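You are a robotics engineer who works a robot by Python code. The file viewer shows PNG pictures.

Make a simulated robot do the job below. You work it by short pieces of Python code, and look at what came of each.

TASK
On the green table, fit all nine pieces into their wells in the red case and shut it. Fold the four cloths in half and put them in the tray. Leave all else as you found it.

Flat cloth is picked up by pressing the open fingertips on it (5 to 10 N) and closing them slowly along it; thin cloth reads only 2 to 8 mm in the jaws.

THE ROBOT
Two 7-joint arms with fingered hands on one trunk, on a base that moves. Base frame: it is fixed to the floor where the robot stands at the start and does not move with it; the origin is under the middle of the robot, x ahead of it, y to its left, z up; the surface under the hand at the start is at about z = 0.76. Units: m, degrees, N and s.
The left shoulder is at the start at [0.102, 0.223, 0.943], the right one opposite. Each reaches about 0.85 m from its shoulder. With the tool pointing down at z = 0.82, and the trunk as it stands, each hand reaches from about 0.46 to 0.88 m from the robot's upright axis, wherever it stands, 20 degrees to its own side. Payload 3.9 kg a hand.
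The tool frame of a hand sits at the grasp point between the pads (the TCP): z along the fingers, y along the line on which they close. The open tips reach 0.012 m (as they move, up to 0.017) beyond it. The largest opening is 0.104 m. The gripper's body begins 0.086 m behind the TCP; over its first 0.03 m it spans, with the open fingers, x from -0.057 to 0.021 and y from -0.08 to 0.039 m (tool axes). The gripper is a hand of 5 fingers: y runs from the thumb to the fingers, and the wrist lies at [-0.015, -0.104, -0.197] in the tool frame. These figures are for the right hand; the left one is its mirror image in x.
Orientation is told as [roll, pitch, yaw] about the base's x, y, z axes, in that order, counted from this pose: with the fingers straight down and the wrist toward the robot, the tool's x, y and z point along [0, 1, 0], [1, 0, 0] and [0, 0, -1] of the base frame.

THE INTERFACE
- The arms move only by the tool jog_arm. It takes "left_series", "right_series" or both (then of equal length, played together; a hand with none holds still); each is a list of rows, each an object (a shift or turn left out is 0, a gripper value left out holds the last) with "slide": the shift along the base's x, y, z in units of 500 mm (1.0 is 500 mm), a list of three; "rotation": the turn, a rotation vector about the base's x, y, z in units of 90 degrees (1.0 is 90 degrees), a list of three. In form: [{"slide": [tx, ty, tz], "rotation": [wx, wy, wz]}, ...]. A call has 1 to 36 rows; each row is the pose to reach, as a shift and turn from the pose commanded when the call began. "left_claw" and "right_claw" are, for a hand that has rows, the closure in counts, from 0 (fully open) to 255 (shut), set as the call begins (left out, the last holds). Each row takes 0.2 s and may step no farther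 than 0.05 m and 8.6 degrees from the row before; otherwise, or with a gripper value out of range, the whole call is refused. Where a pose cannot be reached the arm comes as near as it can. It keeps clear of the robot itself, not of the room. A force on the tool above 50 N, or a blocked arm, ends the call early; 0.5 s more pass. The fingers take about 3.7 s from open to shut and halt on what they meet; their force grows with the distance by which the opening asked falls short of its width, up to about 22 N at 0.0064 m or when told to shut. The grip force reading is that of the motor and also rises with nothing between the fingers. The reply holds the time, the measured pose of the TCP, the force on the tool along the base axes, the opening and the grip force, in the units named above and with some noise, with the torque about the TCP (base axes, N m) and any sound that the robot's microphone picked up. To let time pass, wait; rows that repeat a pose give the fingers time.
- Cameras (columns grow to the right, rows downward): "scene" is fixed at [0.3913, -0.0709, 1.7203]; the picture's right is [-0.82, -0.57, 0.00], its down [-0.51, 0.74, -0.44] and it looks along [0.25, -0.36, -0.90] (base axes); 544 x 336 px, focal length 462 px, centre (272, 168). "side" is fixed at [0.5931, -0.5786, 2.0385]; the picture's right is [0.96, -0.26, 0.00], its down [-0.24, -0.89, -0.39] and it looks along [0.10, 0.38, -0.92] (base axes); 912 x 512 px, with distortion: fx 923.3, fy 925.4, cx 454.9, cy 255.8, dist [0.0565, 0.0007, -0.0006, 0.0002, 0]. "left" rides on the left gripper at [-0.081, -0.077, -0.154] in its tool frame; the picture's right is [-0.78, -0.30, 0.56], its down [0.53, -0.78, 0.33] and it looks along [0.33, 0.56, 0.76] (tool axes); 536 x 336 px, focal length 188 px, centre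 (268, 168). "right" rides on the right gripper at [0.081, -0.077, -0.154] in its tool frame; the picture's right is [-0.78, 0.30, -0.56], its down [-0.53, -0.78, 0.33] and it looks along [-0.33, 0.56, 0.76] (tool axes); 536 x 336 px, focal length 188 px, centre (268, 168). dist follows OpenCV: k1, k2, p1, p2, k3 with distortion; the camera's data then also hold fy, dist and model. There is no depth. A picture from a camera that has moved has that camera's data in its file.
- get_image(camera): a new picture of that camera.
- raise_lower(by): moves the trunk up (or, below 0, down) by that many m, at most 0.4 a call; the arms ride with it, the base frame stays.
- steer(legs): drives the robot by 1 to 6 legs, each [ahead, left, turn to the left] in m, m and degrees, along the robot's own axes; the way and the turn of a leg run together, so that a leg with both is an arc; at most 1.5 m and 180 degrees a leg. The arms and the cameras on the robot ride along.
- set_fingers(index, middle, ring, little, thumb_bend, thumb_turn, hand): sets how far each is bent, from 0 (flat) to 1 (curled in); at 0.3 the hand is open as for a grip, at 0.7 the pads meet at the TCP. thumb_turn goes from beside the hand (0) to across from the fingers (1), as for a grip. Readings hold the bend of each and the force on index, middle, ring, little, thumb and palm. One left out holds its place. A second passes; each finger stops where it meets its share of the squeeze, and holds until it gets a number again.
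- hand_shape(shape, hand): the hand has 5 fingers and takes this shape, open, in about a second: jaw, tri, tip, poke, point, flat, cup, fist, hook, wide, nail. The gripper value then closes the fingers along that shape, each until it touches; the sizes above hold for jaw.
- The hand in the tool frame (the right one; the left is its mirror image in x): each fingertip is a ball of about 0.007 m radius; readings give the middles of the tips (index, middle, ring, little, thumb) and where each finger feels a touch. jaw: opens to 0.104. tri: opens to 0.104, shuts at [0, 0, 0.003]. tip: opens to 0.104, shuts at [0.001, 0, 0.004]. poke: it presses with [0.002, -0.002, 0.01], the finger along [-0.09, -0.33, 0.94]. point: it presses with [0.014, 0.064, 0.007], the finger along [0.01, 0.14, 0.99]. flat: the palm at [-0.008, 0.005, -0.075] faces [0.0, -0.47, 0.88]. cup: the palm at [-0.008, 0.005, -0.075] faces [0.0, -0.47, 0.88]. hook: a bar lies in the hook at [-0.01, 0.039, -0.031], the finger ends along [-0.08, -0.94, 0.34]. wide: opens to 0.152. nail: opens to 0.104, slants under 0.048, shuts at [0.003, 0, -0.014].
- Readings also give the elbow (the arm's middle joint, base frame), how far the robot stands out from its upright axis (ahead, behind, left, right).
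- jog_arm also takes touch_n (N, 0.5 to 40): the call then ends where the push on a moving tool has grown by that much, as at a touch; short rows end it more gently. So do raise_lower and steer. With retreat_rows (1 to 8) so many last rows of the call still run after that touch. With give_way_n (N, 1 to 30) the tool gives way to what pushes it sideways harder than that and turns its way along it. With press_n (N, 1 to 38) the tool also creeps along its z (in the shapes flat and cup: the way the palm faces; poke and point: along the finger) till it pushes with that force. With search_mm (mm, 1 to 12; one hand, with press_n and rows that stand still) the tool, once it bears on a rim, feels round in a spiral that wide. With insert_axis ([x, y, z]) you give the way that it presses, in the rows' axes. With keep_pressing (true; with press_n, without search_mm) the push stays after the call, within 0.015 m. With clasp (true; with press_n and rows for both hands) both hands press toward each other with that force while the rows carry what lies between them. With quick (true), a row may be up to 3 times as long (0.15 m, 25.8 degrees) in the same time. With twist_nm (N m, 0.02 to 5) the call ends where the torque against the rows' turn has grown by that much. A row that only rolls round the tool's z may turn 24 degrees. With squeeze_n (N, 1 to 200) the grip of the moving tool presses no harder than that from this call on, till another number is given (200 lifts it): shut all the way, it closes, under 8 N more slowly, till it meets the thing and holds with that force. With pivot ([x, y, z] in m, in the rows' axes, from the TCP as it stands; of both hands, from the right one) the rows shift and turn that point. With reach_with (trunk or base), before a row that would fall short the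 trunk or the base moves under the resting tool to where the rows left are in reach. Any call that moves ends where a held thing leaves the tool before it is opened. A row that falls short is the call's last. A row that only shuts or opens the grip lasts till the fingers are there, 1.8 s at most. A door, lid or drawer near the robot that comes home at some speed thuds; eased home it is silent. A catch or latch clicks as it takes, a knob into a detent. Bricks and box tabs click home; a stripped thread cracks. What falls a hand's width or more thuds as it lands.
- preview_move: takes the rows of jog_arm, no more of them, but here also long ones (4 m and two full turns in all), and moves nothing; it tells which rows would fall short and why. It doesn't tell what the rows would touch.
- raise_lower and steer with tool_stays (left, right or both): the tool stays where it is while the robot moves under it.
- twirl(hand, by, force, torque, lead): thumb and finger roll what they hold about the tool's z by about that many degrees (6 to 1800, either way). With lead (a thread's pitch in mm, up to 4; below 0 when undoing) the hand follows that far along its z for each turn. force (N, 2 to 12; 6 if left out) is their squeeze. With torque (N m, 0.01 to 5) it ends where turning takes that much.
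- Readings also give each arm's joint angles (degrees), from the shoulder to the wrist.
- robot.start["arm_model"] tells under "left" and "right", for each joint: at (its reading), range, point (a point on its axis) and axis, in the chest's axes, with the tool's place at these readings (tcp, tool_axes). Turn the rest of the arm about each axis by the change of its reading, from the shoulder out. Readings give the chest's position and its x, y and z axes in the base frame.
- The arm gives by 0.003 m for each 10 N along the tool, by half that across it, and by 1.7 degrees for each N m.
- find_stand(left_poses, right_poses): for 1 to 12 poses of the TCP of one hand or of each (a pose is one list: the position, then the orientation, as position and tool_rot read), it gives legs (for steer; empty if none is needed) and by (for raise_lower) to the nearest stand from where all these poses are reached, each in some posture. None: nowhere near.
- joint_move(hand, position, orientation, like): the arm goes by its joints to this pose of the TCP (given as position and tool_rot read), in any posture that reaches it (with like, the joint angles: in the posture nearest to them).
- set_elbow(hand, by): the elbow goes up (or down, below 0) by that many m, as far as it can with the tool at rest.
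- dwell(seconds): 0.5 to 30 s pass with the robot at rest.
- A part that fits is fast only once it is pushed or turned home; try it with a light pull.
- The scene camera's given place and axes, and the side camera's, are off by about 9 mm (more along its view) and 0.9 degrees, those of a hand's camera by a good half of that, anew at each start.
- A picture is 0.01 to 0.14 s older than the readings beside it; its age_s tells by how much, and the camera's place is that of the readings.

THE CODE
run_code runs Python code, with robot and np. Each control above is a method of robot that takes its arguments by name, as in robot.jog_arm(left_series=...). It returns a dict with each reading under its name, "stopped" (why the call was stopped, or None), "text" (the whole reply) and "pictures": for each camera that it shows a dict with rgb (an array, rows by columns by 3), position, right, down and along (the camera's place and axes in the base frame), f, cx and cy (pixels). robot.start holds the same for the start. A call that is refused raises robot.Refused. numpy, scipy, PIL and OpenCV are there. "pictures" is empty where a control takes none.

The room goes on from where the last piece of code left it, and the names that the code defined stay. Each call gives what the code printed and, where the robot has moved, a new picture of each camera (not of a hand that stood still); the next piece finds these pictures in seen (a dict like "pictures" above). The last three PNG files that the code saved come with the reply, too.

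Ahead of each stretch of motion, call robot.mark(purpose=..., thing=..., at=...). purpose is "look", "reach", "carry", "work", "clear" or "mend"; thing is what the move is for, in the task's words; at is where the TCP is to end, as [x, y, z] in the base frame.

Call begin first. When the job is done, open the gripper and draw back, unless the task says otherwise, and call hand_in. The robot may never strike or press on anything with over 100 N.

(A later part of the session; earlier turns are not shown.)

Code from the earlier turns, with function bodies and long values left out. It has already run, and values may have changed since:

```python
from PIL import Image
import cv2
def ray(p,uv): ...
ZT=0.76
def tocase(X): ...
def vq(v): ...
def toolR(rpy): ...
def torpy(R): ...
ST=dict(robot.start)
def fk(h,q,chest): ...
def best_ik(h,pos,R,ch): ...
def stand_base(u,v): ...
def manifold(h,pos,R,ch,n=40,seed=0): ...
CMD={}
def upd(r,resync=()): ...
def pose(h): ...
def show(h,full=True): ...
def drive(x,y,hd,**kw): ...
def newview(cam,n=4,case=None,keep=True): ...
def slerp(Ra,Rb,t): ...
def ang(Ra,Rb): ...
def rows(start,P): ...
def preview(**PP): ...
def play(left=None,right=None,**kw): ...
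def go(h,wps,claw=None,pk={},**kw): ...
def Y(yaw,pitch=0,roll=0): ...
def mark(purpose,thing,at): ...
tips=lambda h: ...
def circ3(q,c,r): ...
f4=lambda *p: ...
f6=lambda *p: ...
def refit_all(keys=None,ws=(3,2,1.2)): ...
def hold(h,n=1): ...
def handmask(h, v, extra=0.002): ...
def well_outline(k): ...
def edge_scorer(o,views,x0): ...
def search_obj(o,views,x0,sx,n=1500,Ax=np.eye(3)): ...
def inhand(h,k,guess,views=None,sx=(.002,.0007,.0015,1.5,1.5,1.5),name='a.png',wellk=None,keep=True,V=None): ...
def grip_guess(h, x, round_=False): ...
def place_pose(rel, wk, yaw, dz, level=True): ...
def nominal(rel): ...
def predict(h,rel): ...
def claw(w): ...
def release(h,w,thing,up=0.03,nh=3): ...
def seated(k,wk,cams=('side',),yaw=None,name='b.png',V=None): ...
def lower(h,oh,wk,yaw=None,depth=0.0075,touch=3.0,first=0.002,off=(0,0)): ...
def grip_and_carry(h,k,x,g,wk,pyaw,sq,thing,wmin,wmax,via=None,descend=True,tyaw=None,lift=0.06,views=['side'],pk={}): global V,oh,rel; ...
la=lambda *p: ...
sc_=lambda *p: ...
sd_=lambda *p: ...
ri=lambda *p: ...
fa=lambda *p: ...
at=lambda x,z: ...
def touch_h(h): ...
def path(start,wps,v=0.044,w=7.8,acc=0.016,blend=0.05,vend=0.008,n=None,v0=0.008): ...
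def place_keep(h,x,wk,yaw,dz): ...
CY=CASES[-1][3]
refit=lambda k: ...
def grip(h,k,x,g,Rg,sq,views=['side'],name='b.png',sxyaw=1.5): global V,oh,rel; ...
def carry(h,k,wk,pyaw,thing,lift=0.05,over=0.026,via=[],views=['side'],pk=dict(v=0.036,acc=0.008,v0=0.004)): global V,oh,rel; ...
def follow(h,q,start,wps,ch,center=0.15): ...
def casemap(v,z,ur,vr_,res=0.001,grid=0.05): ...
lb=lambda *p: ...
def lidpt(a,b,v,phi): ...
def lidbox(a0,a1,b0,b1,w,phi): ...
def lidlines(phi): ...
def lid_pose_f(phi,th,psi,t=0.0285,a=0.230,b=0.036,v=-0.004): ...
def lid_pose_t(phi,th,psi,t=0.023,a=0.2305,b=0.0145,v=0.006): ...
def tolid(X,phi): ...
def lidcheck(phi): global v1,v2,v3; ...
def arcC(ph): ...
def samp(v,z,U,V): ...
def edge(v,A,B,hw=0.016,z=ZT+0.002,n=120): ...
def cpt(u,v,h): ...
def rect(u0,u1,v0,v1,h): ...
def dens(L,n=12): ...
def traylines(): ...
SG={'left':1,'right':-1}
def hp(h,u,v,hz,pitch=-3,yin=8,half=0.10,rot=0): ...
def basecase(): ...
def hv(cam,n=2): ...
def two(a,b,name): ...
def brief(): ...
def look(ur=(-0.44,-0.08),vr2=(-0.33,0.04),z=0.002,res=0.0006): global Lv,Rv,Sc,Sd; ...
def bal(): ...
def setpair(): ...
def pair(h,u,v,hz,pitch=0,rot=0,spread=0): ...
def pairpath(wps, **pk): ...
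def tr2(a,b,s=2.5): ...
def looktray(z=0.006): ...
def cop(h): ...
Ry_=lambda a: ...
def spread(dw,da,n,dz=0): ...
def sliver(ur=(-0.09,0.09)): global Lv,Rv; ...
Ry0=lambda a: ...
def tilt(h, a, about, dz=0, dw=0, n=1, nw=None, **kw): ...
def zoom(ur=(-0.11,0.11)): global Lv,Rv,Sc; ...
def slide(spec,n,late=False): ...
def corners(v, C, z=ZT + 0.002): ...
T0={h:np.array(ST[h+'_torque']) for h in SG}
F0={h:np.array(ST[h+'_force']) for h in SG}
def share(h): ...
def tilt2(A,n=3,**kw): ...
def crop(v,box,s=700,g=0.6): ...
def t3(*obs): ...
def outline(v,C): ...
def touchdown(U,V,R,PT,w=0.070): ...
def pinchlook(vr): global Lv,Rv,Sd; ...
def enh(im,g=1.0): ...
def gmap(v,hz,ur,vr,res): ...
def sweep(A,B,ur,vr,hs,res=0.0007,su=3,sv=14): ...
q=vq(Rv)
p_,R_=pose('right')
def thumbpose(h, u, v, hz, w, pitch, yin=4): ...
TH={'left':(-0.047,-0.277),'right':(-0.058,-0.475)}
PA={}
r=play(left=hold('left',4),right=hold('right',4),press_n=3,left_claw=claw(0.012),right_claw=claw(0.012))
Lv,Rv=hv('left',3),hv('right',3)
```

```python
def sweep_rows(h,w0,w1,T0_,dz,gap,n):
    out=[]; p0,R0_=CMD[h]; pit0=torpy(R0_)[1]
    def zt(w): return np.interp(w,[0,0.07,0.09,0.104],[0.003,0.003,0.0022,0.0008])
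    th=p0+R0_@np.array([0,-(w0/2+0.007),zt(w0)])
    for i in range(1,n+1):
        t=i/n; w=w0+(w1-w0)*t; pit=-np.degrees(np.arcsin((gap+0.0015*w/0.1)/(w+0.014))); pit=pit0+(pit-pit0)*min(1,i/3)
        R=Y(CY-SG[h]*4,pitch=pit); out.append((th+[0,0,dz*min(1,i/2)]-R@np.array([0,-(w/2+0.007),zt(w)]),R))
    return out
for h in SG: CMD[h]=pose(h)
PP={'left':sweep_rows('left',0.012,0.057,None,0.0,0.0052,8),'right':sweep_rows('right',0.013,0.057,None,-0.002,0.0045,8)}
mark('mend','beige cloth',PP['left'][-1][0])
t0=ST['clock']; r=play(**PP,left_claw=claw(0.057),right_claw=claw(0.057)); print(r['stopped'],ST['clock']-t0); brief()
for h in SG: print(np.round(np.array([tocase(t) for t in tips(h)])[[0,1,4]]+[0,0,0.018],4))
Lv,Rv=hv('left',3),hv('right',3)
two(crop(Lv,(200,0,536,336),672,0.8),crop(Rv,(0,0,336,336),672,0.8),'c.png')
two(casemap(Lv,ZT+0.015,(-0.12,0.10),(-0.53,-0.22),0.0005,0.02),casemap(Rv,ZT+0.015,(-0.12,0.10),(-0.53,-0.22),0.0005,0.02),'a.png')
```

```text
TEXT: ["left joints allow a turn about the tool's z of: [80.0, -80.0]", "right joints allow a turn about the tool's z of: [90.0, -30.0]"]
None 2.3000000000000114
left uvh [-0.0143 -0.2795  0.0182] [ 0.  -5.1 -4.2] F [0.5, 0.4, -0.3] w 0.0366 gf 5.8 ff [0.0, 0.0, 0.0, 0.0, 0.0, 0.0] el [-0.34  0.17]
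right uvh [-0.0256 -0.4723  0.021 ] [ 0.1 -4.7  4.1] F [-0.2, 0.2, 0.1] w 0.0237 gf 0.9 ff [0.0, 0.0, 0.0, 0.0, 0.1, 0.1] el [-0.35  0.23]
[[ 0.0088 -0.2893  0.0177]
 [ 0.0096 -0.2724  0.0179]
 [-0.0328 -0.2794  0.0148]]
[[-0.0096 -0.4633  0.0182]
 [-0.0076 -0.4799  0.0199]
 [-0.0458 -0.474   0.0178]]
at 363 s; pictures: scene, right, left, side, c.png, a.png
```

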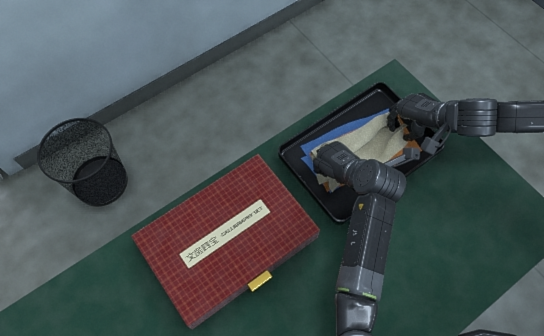

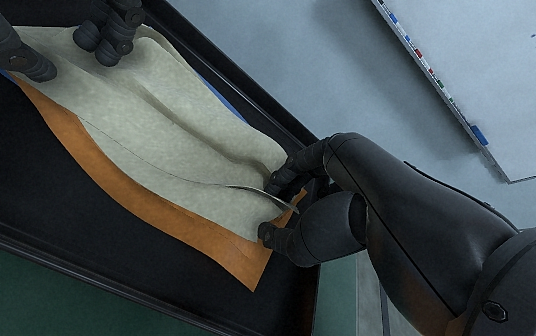

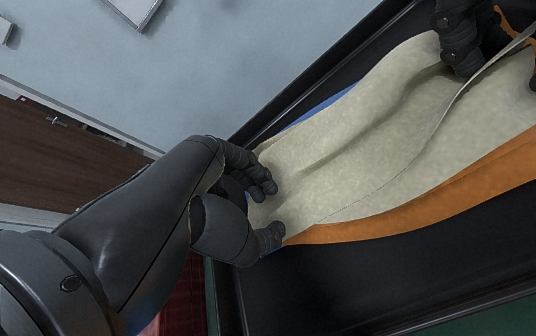

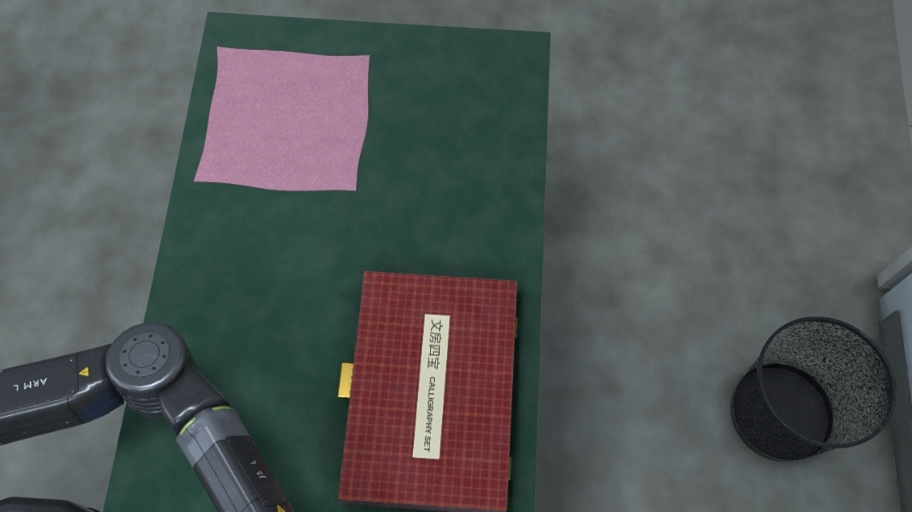

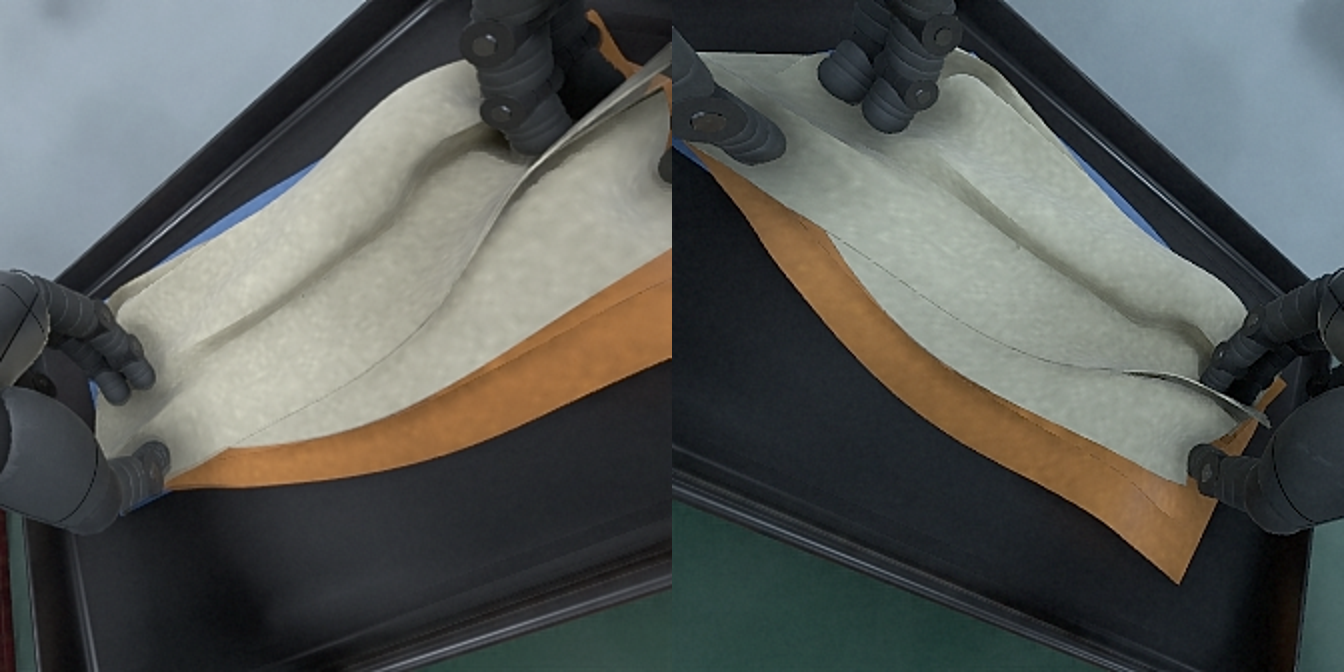

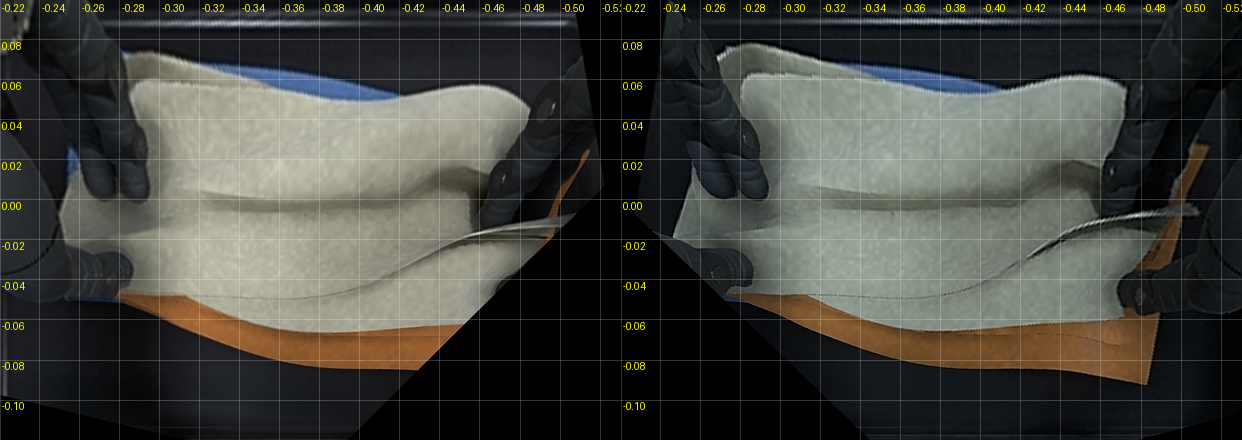

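```python
for h in SG: CMD[h]=pose(h)
PP={}
for h in SG:
    c=tocase(CMD[h][0]); a=(cpt(c[0],c[1],0.052),CMD[h][1],0.01); b=hp(h,0.020,-0.376,0.085,-2,yin=4.5,half=0.098)
    PP[h]=path(CMD[h],[a,b],v=0.014,acc=0.005,v0=0.005,vend=0.005,n=9)
mark('mend','beige cloth',PP['left'][-1][0])
r=play(**PP,left_claw=claw(0.066),right_claw=claw(0.066)); print(r['stopped']); brief()
Lv,Rv,Sc=hv('left',6),hv('right',6),hv('scene',4)
def stereo(ur=(-0.10,0.10),vr=(-0.52,-0.23),vv=(-0.27,-0.28,-0.29,-0.31,-0.34,-0.38,-0.42,-0.45,-0.46,-0.47,-0.48),hmax=0.06,pz=0.02):
    H,Cc,us,vs_=sweep(Lv,Rv,ur,vr,np.arange(-0.004,hmax,0.001))
    print('u     ',vv)
    for u in np.arange(ur[1]-0.015,ur[0],-0.005):
        i=np.argmin(abs(us-u)); print('%6.3f'%u,' '.join(('%3d(%.1f)'%(round(H[i,np.argmin(abs(vs_-v))]*1000),Cc[i,np.argmin(abs(vs_-v))])) if Cc[i,np.argmin(abs(vs_-v))]>0.45 else '   -    ' for v in vv))
    img=cv2.applyColorMap(np.clip((H)/0.05*255,0,255).astype(np.uint8),cv2.COLORMAP_JET)[...,::-1].copy(); img[Cc<0.4]=0
    two(Image.fromarray(img).resize((int(img.shape[1]*1.4),int(img.shape[0]*1.4)),Image.NEAREST),casemap(Sc,ZT+pz,ur,vr,0.0005,0.02),'b.png')
    two(casemap(Lv,ZT+pz,ur,vr,0.0004,0.02),casemap(Rv,ZT+pz,ur,vr,0.0004,0.02),'a.png')
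    two(crop(Lv,(240,40,536,336),700,0.8),crop(Rv,(0,40,296,336),700,0.8),'c.png')
stereo()
```

```text
TEXT: ["left joints allow a turn about the tool's z of: [50.0, -60.0]", "right joints allow a turn about the tool's z of: [60.0, -20.0]"]
None
left uvh [ 0.0202 -0.278   0.0851] [ 0.3 -2.  -4.3] F [0.7, 0.5, -0.6] w 0.0666 gf 0.1 ff [0.1, 0.0, 0.1, 0.0, 0.1, 0.0] el [-0.33  0.21]
right uvh [ 0.0198 -0.4739  0.0846] [ 0.1 -1.9  4.2] F [-0.1, 0.2, 0.2] w 0.067 gf 0.1 ff [0.0, 0.0, 0.0, 0.0, 0.0, 0.1] el [-0.34  0.25]
u      (-0.27, -0.28, -0.29, -0.31, -0.34, -0.38, -0.42, -0.45, -0.46, -0.47, -0.48)
 0.085   8(0.9)   8(0.9)   9(0.8)   7(0.5)    -      -4(0.5)   3(0.5)    -        -        -        -    
 0.080   9(0.9)   9(0.8)  12(0.7)   9(0.6)    -      -2(0.6)    -        -        -        -        -    
 0.075   8(1.0)   8(0.9)   8(0.8)   6(0.7)   4(0.5)   0(0.7)  -4(0.8)    -        -        -        -    
 0.070  10(0.9)  10(0.8)  12(0.7)  10(0.8)   7(0.7)   3(0.8)  -2(0.9)  -4(0.5)    -        -        -    
 0.065  15(0.6)  17(0.5)   5(0.6)   7(0.8)   8(0.7)   6(0.9)  -1(0.9)  -2(0.9)  -4(0.6)    -        -    
 0.060    -        -      15(0.5)  16(0.8)   9(0.8)   7(0.9)   3(0.9)   7(0.8)   7(0.6)    -      -4(0.6)
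 0.055  26(0.5)    -        -      24(0.8)  12(0.5)   8(0.8)  27(0.9)  16(0.8)    -      -3(0.7)  -2(0.8)
 0.050  33(0.8)  32(0.7)  31(0.7)  34(0.8)  20(0.5)  40(0.8)  33(0.9)  24(0.8)   5(0.6)   6(0.8)   9(0.8)
 0.045  40(0.5)  35(0.7)  34(0.7)  39(0.8)  32(0.6)  48(0.8)  41(0.9)  33(0.7)  16(0.7)  19(0.8)  19(0.9)
 0.040  18(0.5)  26(0.5)  32(0.6)  48(0.7)  37(0.7)  55(0.7)  50(0.8)  33(0.7)  29(0.8)  29(0.9)  28(0.8)
 0.035  17(0.7)  25(0.6)  27(0.7)  31(0.7)  53(0.7)  59(0.5)  35(0.7)  35(0.8)  32(0.9)  32(0.9)  32(0.9)
 0.030  15(0.7)  18(0.7)  22(0.7)  29(0.8)  32(0.9)  31(0.8)  37(0.8)  36(0.8)  43(0.8)  43(0.8)  23(0.8)
 0.025  15(0.8)  17(0.8)  19(0.8)  23(0.8)  29(0.9)  32(0.9)  39(0.8)  52(0.6)  54(0.7)  25(0.8)  24(0.8)
 0.020  17(0.7)  17(0.9)  18(0.9)  21(0.8)  26(0.9)  33(0.8)  39(0.8)  32(0.6)  28(0.7)  24(0.8)  19(0.8)
 0.015  15(0.8)  16(0.9)  17(0.9)  21(0.9)  27(0.8)  35(0.9)  39(0.9)  33(0.6)  29(0.6)  23(0.6)  19(0.7)
 0.010  15(0.8)  16(0.9)  17(0.8)  22(0.8)  28(0.8)  36(0.9)  37(0.8)  14(0.7)  14(0.7)  21(0.7)  20(0.8)
 0.005  15(0.9)  15(0.8)  17(0.7)  23(0.8)  29(0.8)  35(0.9)  33(0.8)  11(0.9)  12(0.9)  15(0.8)  18(0.8)
-0.000  16(0.8)  15(0.8)  16(0.8)  22(0.8)  28(0.9)  33(0.8)   8(0.7)   8(0.9)   8(0.9)   9(0.8)  16(0.8)
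-0.005  15(0.5)  14(0.7)  14(0.8)  16(0.7)  27(0.8)  10(0.7)   8(0.9)   7(1.0)   7(0.9)   7(0.9)   9(0.9)
-0.010  14(0.7)  14(0.8)  14(0.9)  13(0.9)  11(0.8)   9(0.9)   8(0.9)   8(0.9)   7(0.9)   7(0.9)   8(0.9)
-0.015  16(0.7)  16(0.8)  15(0.8)  13(0.8)  10(0.9)   9(0.9)   8(0.9)   8(1.0)   8(0.9)   8(0.9)   8(0.8)
-0.020  18(0.8)  18(0.8)  17(0.9)  15(0.9)  11(0.9)   9(0.9)   9(0.9)  10(0.9)   9(0.9)  10(0.9)  10(0.8)
-0.025    -      19(0.8)  18(0.8)  12(0.8)  11(0.9)   9(0.9)  10(0.9)  11(0.9)  10(0.8)   8(0.6)    -    
-0.030    -      17(0.7)  16(0.8)  13(0.9)  11(0.8)   9(0.9)  12(0.9)  12(0.8)  10(0.7)   8(0.6)    -    
-0.035    -        -      15(0.9)  13(0.9)  11(0.9)  10(0.9)  13(0.9)  14(0.7)  11(0.6)   6(0.5)    -    
-0.040    -        -      13(0.8)  12(0.9)  12(0.9)  11(0.9)  15(0.8)  17(0.7)  14(0.6)    -        -    
-0.045    -        -        -      13(0.9)  11(0.9)  11(0.8)  16(0.8)  19(0.8)    -        -        -    
-0.050    -        -        -      13(0.8)  11(0.9)  11(0.9)  17(0.9)  16(0.6)    -        -        -    
-0.055    -        -        -       8(0.9)   9(1.0)  12(0.9)  19(0.9)    -        -        -        -    
-0.060    -        -        -       6(0.9)   7(1.0)  12(0.9)  18(0.8)    -        -        -        -    
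-0.065    -        -        -       4(0.9)   5(0.9)  12(0.8)  18(0.8)    -        -        -        -    
-0.070    -        -        -      -4(0.6)   6(0.7)   9(0.7)  18(0.7)    -        -        -        -    
-0.075    -        -        -        -       6(0.7)   7(0.8)  11(0.6)    -        -        -        -    
-0.080    -        -        -        -      -1(0.5)   5(0.7)   6(0.6)    -        -        -        -    
-0.085    -        -        -        -        -       1(0.5)   1(0.6)    -        -        -        -    
-0.090    -        -        -        -        -        -        -        -        -        -        -    
-0.095    -        -        -        -        -        -        -        -        -        -        -
at 366 s; pictures: scene, right, left, side, b.png, a.png, c.png
```

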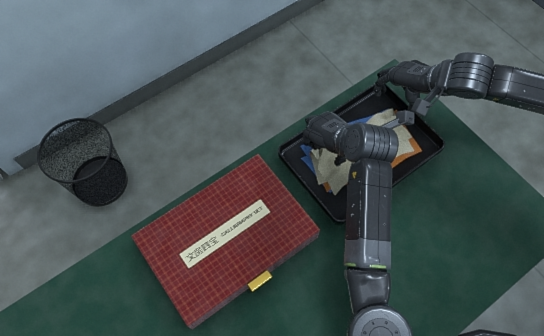

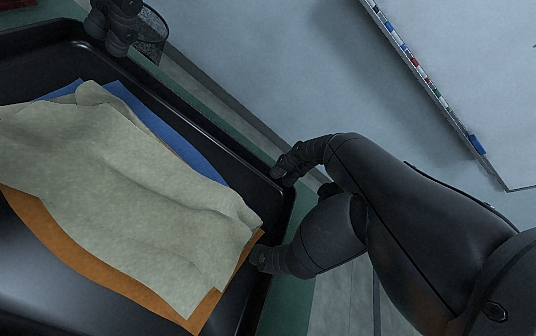

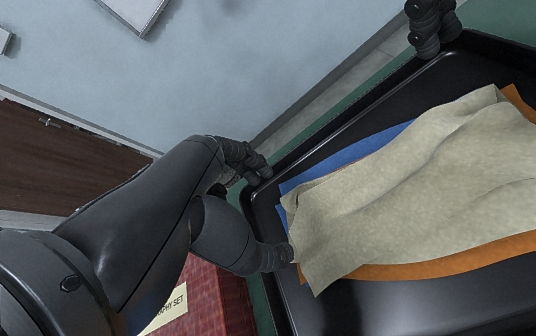

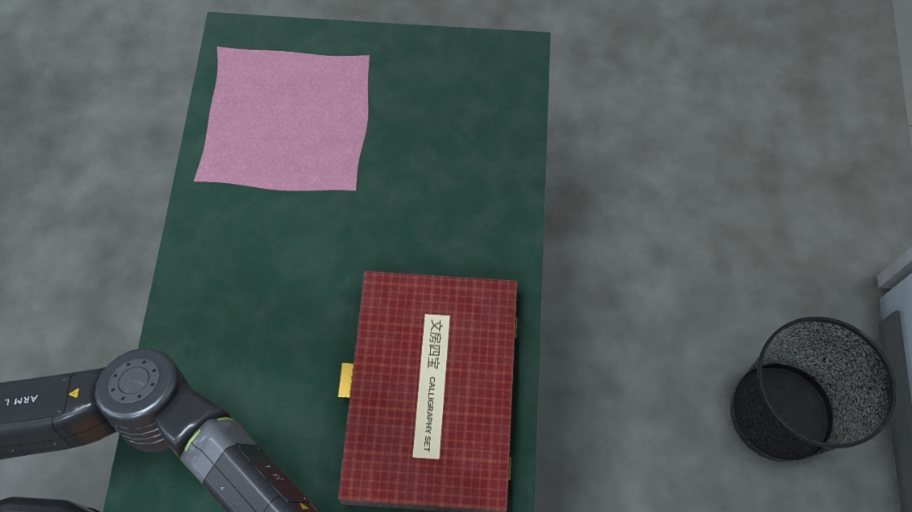

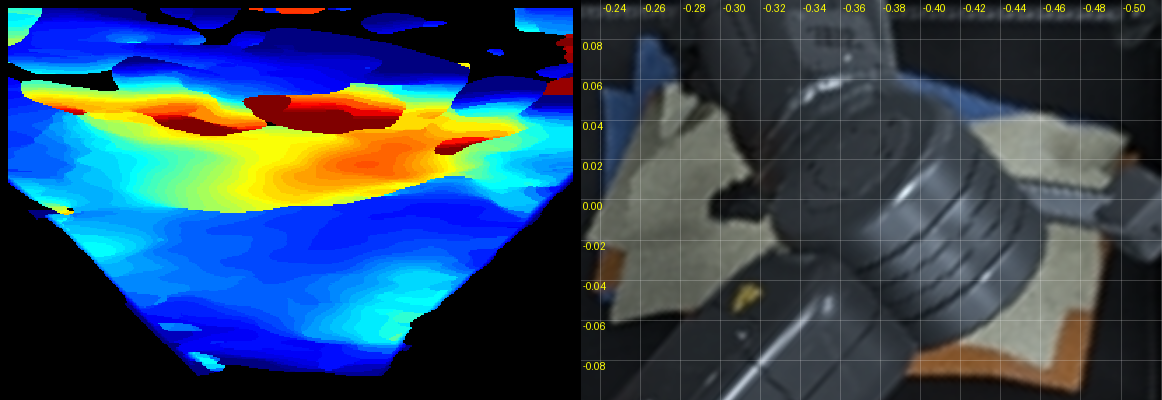

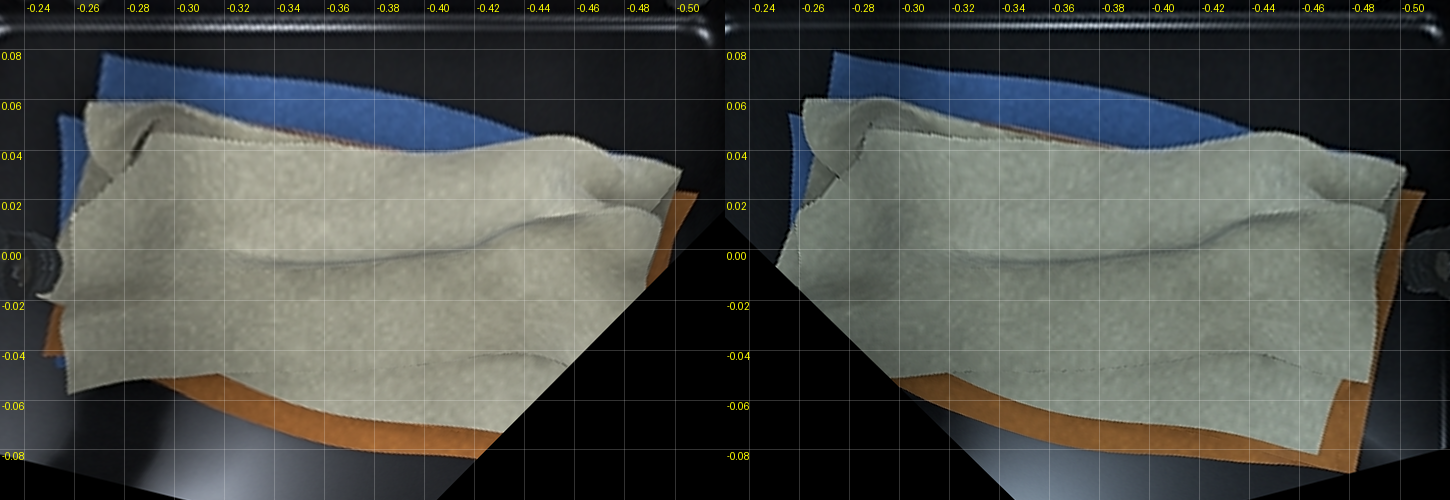

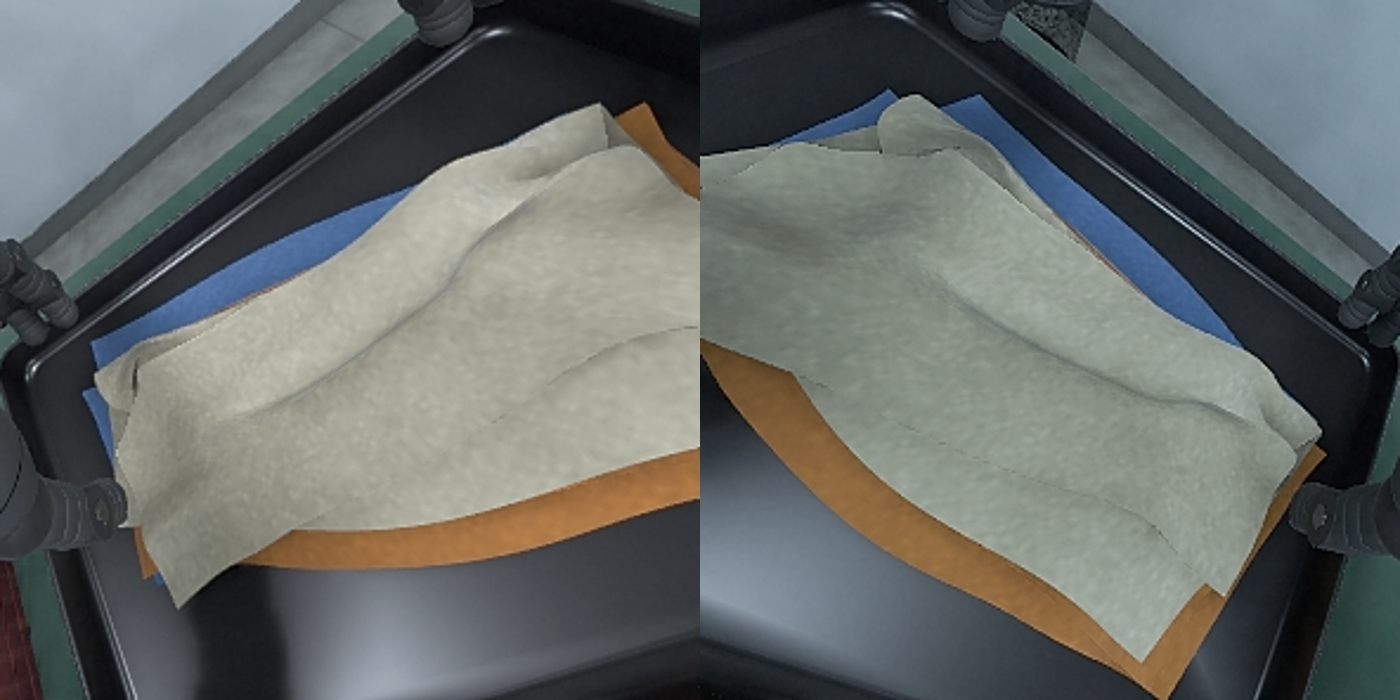

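```python
def RR(h,pitch,yin=8,roll=3,rot=0): return toolR([-SG[h]*roll,pitch,CY+rot-SG[h]*yin])
def two_tip(h,ut,ht,uf,hf,v,**k):
    # pose with thumb tip middle at (ut,ht) and finger tips at (uf,hf)
    pit=-np.degrees(np.arctan2(hf-ht,uf-ut)); R=RR(h,pit,**k)
    return cpt((ut+uf)/2,v,(ht+hf)/2)-R@np.array([0,0,0.0033]),R
for h in SG: CMD[h]=pose(h)
G0={'left':two_tip('left',-0.008,0.0200,0.040,0.027,-0.294),'right':two_tip('right',-0.022,0.0170,0.018,0.022,-0.476)}
PP={h:path(CMD[h],[(G0[h][0]+[0,0,0.028],G0[h][1],0.012),G0[h]],v=0.012,acc=0.005,v0=0.005,vend=0.003,n=10) for h in SG}
r=robot.preview_move(left_series=rows(CMD['left'],PP['left']),right_series=rows(CMD['right'],PP['right'])); print(r['text'].split('\nleft fing')[0])
if 'every row' in r['text']:
    mark('mend','beige cloth',G0['left'][0])
    r=play(**PP,left_claw=claw(0.035),right_claw=claw(0.026)); print(r['stopped']); brief()
    for h in SG: print(np.round(np.array([tocase(t) for t in tips(h)])[[0,1,4]]+[0,0,0.018],4))
    Lv,Rv=hv('left',3),hv('right',3)
    two(crop(Lv,(200,0,536,336),672,0.8),crop(Rv,(0,0,336,336),672,0.8),'c.png')
    two(crop(Rv,(0,0,170,170),700,0.8),crop(Lv,(366,0,536,170),700,0.8),'b.png')
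```

```text
every row is in reach
TEXT: ["left joints allow a turn about the tool's z of: [60.0, -80.0]", "right joints allow a turn about the tool's z of: [90.0, -20.0]"]
None
left uvh [ 0.0156 -0.2931  0.0263] [-3.2 -8.3 -8.3] F [0.4, 0.3, -0.4] w 0.0363 gf 0.1 ff [0.0, 0.1, 0.0, 0.0, 0.0, 0.0] el [-0.34  0.16]
right uvh [-0.0026 -0.4763  0.0235] [ 3.  -7.   7.9] F [-0.1, -0.3, 2.2] w 0.0274 gf 0.1 ff [0.0, 0.0, 0.1, 0.0, 0.0, 0.0] el [-0.35  0.22]
[[ 0.0393 -0.304   0.026 ]
 [ 0.0411 -0.2877  0.0255]
 [-0.0099 -0.2896  0.0199]]
[[ 0.0165 -0.4652  0.0221]
 [ 0.0184 -0.4831  0.0235]
 [-0.0224 -0.479   0.0174]]
at 368 s; pictures: scene, right, left, side, c.png, b.png
```

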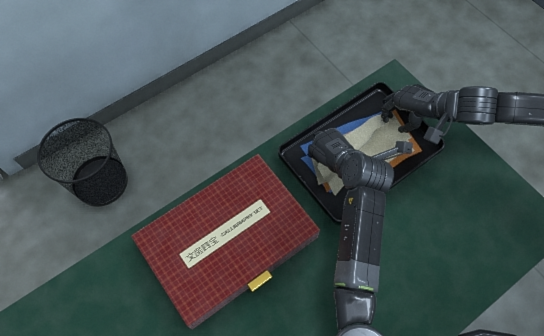

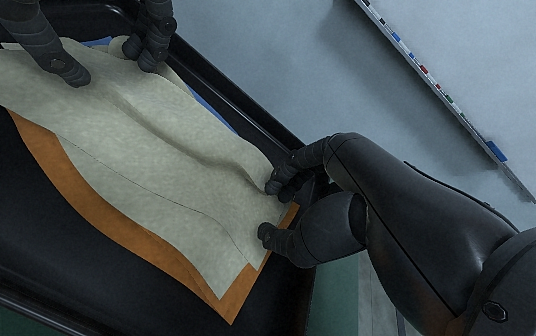

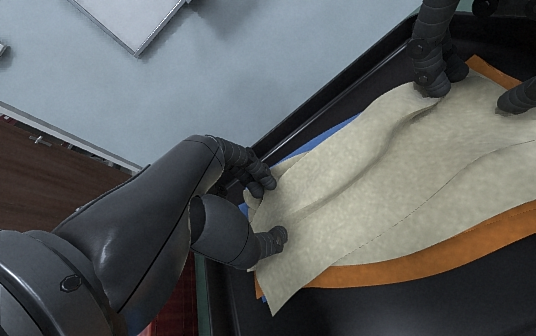

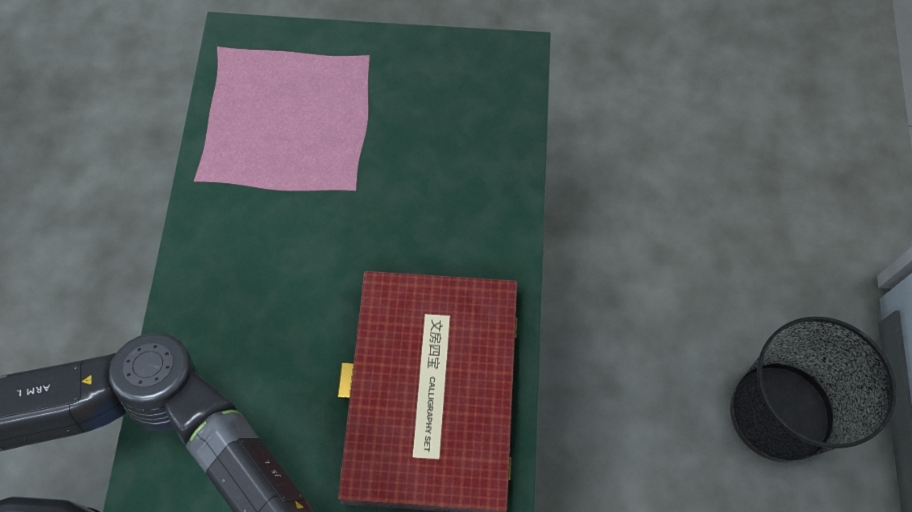

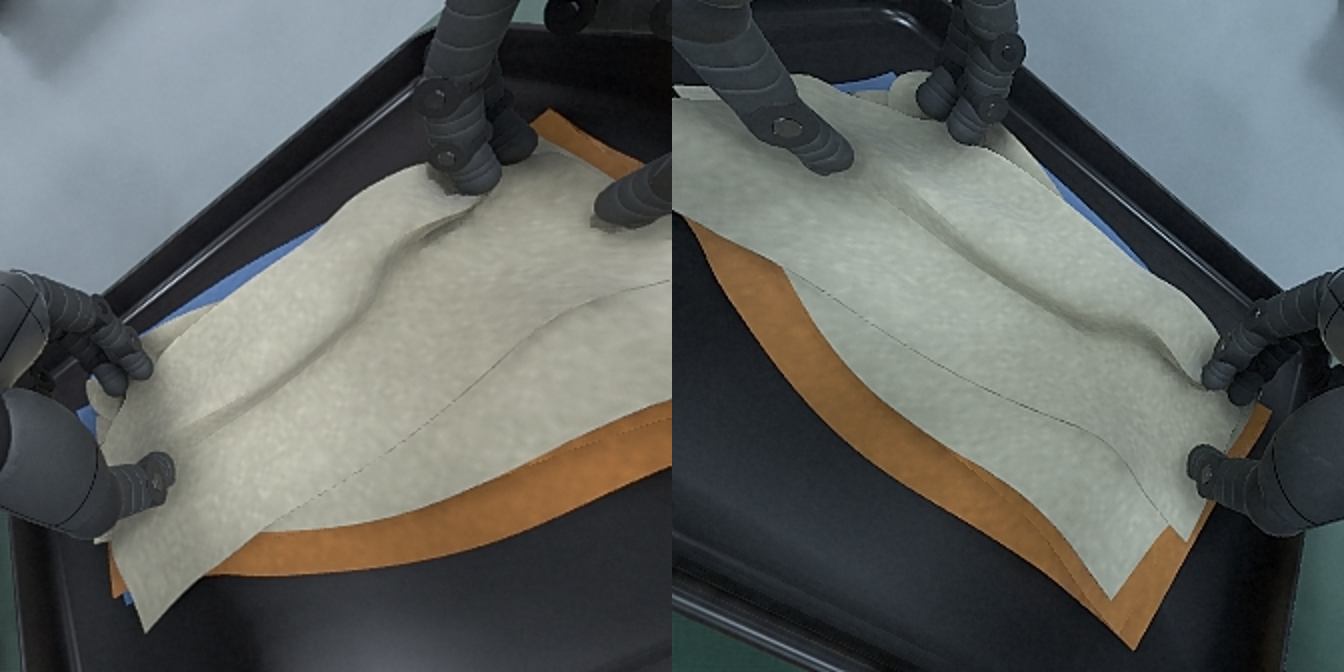

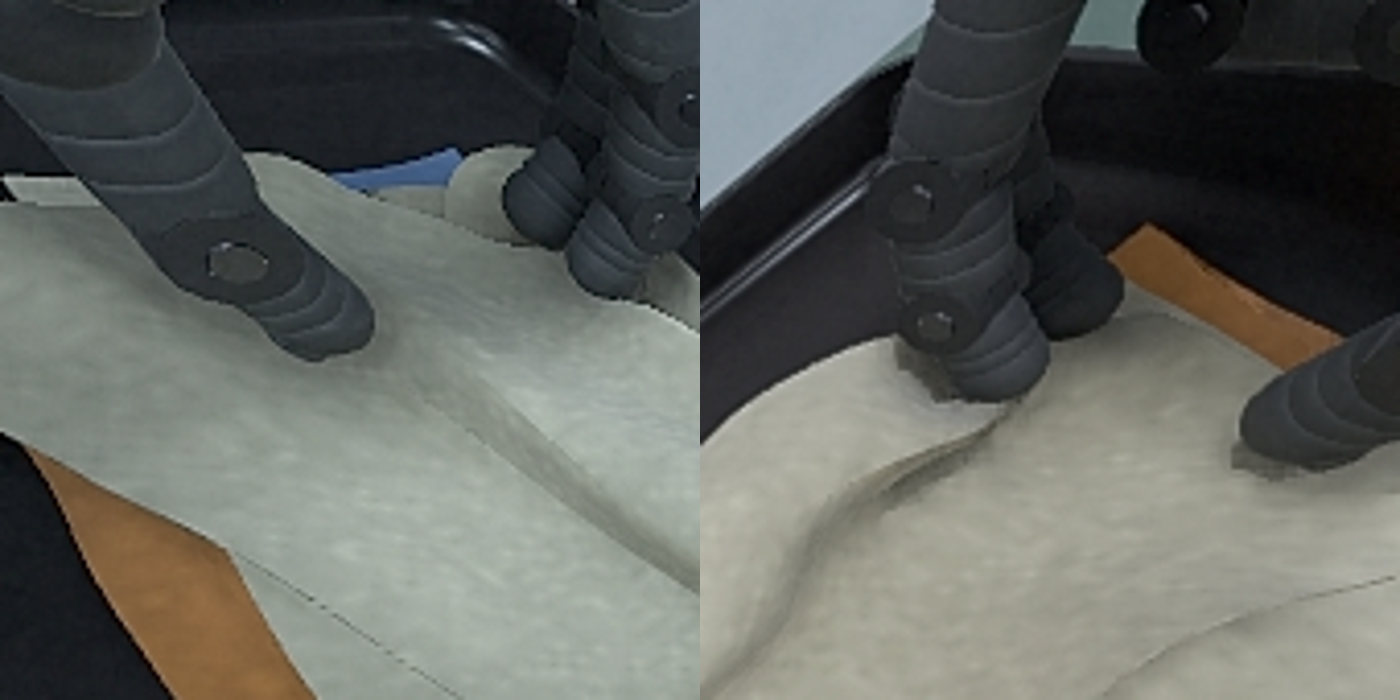

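```python
print(ST['right_force'],ST['right_torque'],F0['right'],T0['right'],share('right'))
print(ST['left_force'],ST['left_torque'],F0['left'],T0['left'])
r=upd(robot.dwell(seconds=0.5)); print(ST['right_force'],ST['right_torque'],share('right'))
```

```text
[-0.1, -0.3, 2.2] [0.03, -0.03, 0.02] [-0.1  0.6  0.4] [-0.06  0.02 -0.05] (np.float64(1.8086578871007106), np.float64(0.8429361392256718))
[0.4, 0.3, -0.4] [-0.07, 0.02, -0.07] [ 0.7  0.4 -0.6] [-0.07  0.04 -0.08]
[-0.2, -0.2, 2.3] [0.02, -0.05, 0.01] (np.float64(1.9169596804784714), np.float64(1.107062723803897))
at 369 s; pictures: scene, side
```

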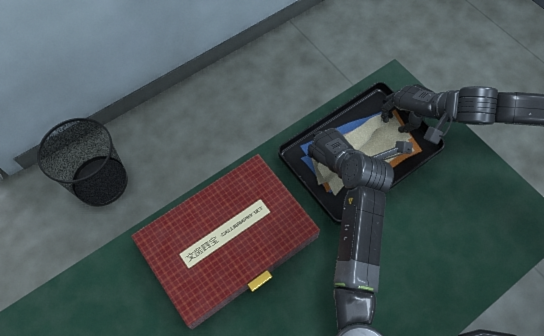

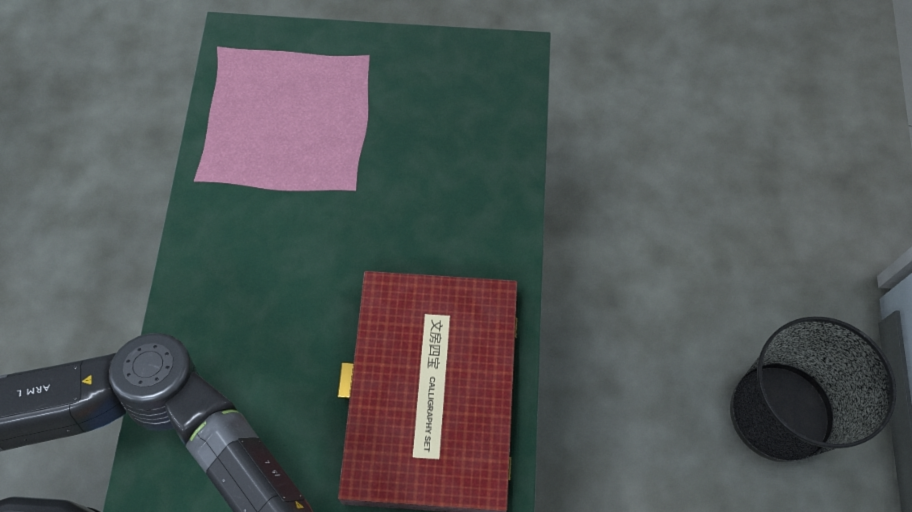

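```python
def rake(h,ut,ht,prof,v):
    out=[]
    for uf,hf,pit in prof:
        R=RR(h,pit); out.append((cpt((ut+uf)/2,v,(ht+hf)/2)-R@np.array([0,0,0.0033]),R))
    return out
CMD['left'],CMD['right']=G0['left'],G0['right']
PL=rake('left',-0.008,0.020,[(0.0345,0.0255,-8),(0.029,0.0238,-7),(0.0235,0.0225,-6),(0.018,0.0215,-5),(0.012,0.021,-4.5),(0.006,0.0208,-4),(0.006,0.0208,-4),(0.006,0.0208,-4)],-0.293)
PR=rake('right',-0.022,0.018,[(0.013,0.0255,-9.5),(0.007,0.0235,-9),(0.002,0.0212,-7),(-0.003,0.0195,-5),(-0.008,0.0185,-4),(-0.008,0.0185,-4),(-0.008,0.0185,-4),(-0.008,0.0185,-4)],-0.477)
t0=ST['clock']; r=play(left=PL,right=PR,left_claw=255,right_claw=255); print(r['stopped'],ST['clock']-t0); brief()
for h in SG: print(np.round(np.array([tocase(t) for t in tips(h)])[[0,1,4]]+[0,0,0.018],4))
Lv,Rv=hv('left',3),hv('right',3)
two(crop(Lv,(200,0,536,336),672,0.8),crop(Rv,(0,0,336,336),672,0.8),'c.png')
two(crop(Rv,(0,0,170,170),700,0.8),crop(Lv,(366,0,536,170),700,0.8),'b.png')
```

```text
TEXT: ["left joints allow a turn about the tool's z of: [70.0, -80.0]", "right joints allow a turn about the tool's z of: [90.0, -20.0]"]
None 2.1000000000000227
left uvh [-0.001  -0.2927  0.0236] [-3.4 -4.  -8.3] F [0.4, 0.5, 0.1] w 0.0 gf 16.5 ff [0.0, 0.1, 0.1, 0.0, 0.0, 0.0] el [-0.34  0.16]
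right uvh [-0.0154 -0.4774  0.0219] [ 3.  -4.   8.1] F [0.2, 0.2, 0.4] w 0.0 gf 22.3 ff [0.0, 0.1, 0.0, 0.0, 0.1, 0.1] el [-0.35  0.22]
[[ 0.0023 -0.3031  0.0196]
 [ 0.0046 -0.2858  0.0166]
 [-0.0113 -0.2924  0.0181]]
[[-0.0149 -0.4685  0.0178]
 [-0.0127 -0.485   0.017 ]
 [-0.02   -0.4781  0.0177]]
at 372 s; pictures: scene, right, left, side, c.png, b.png
```

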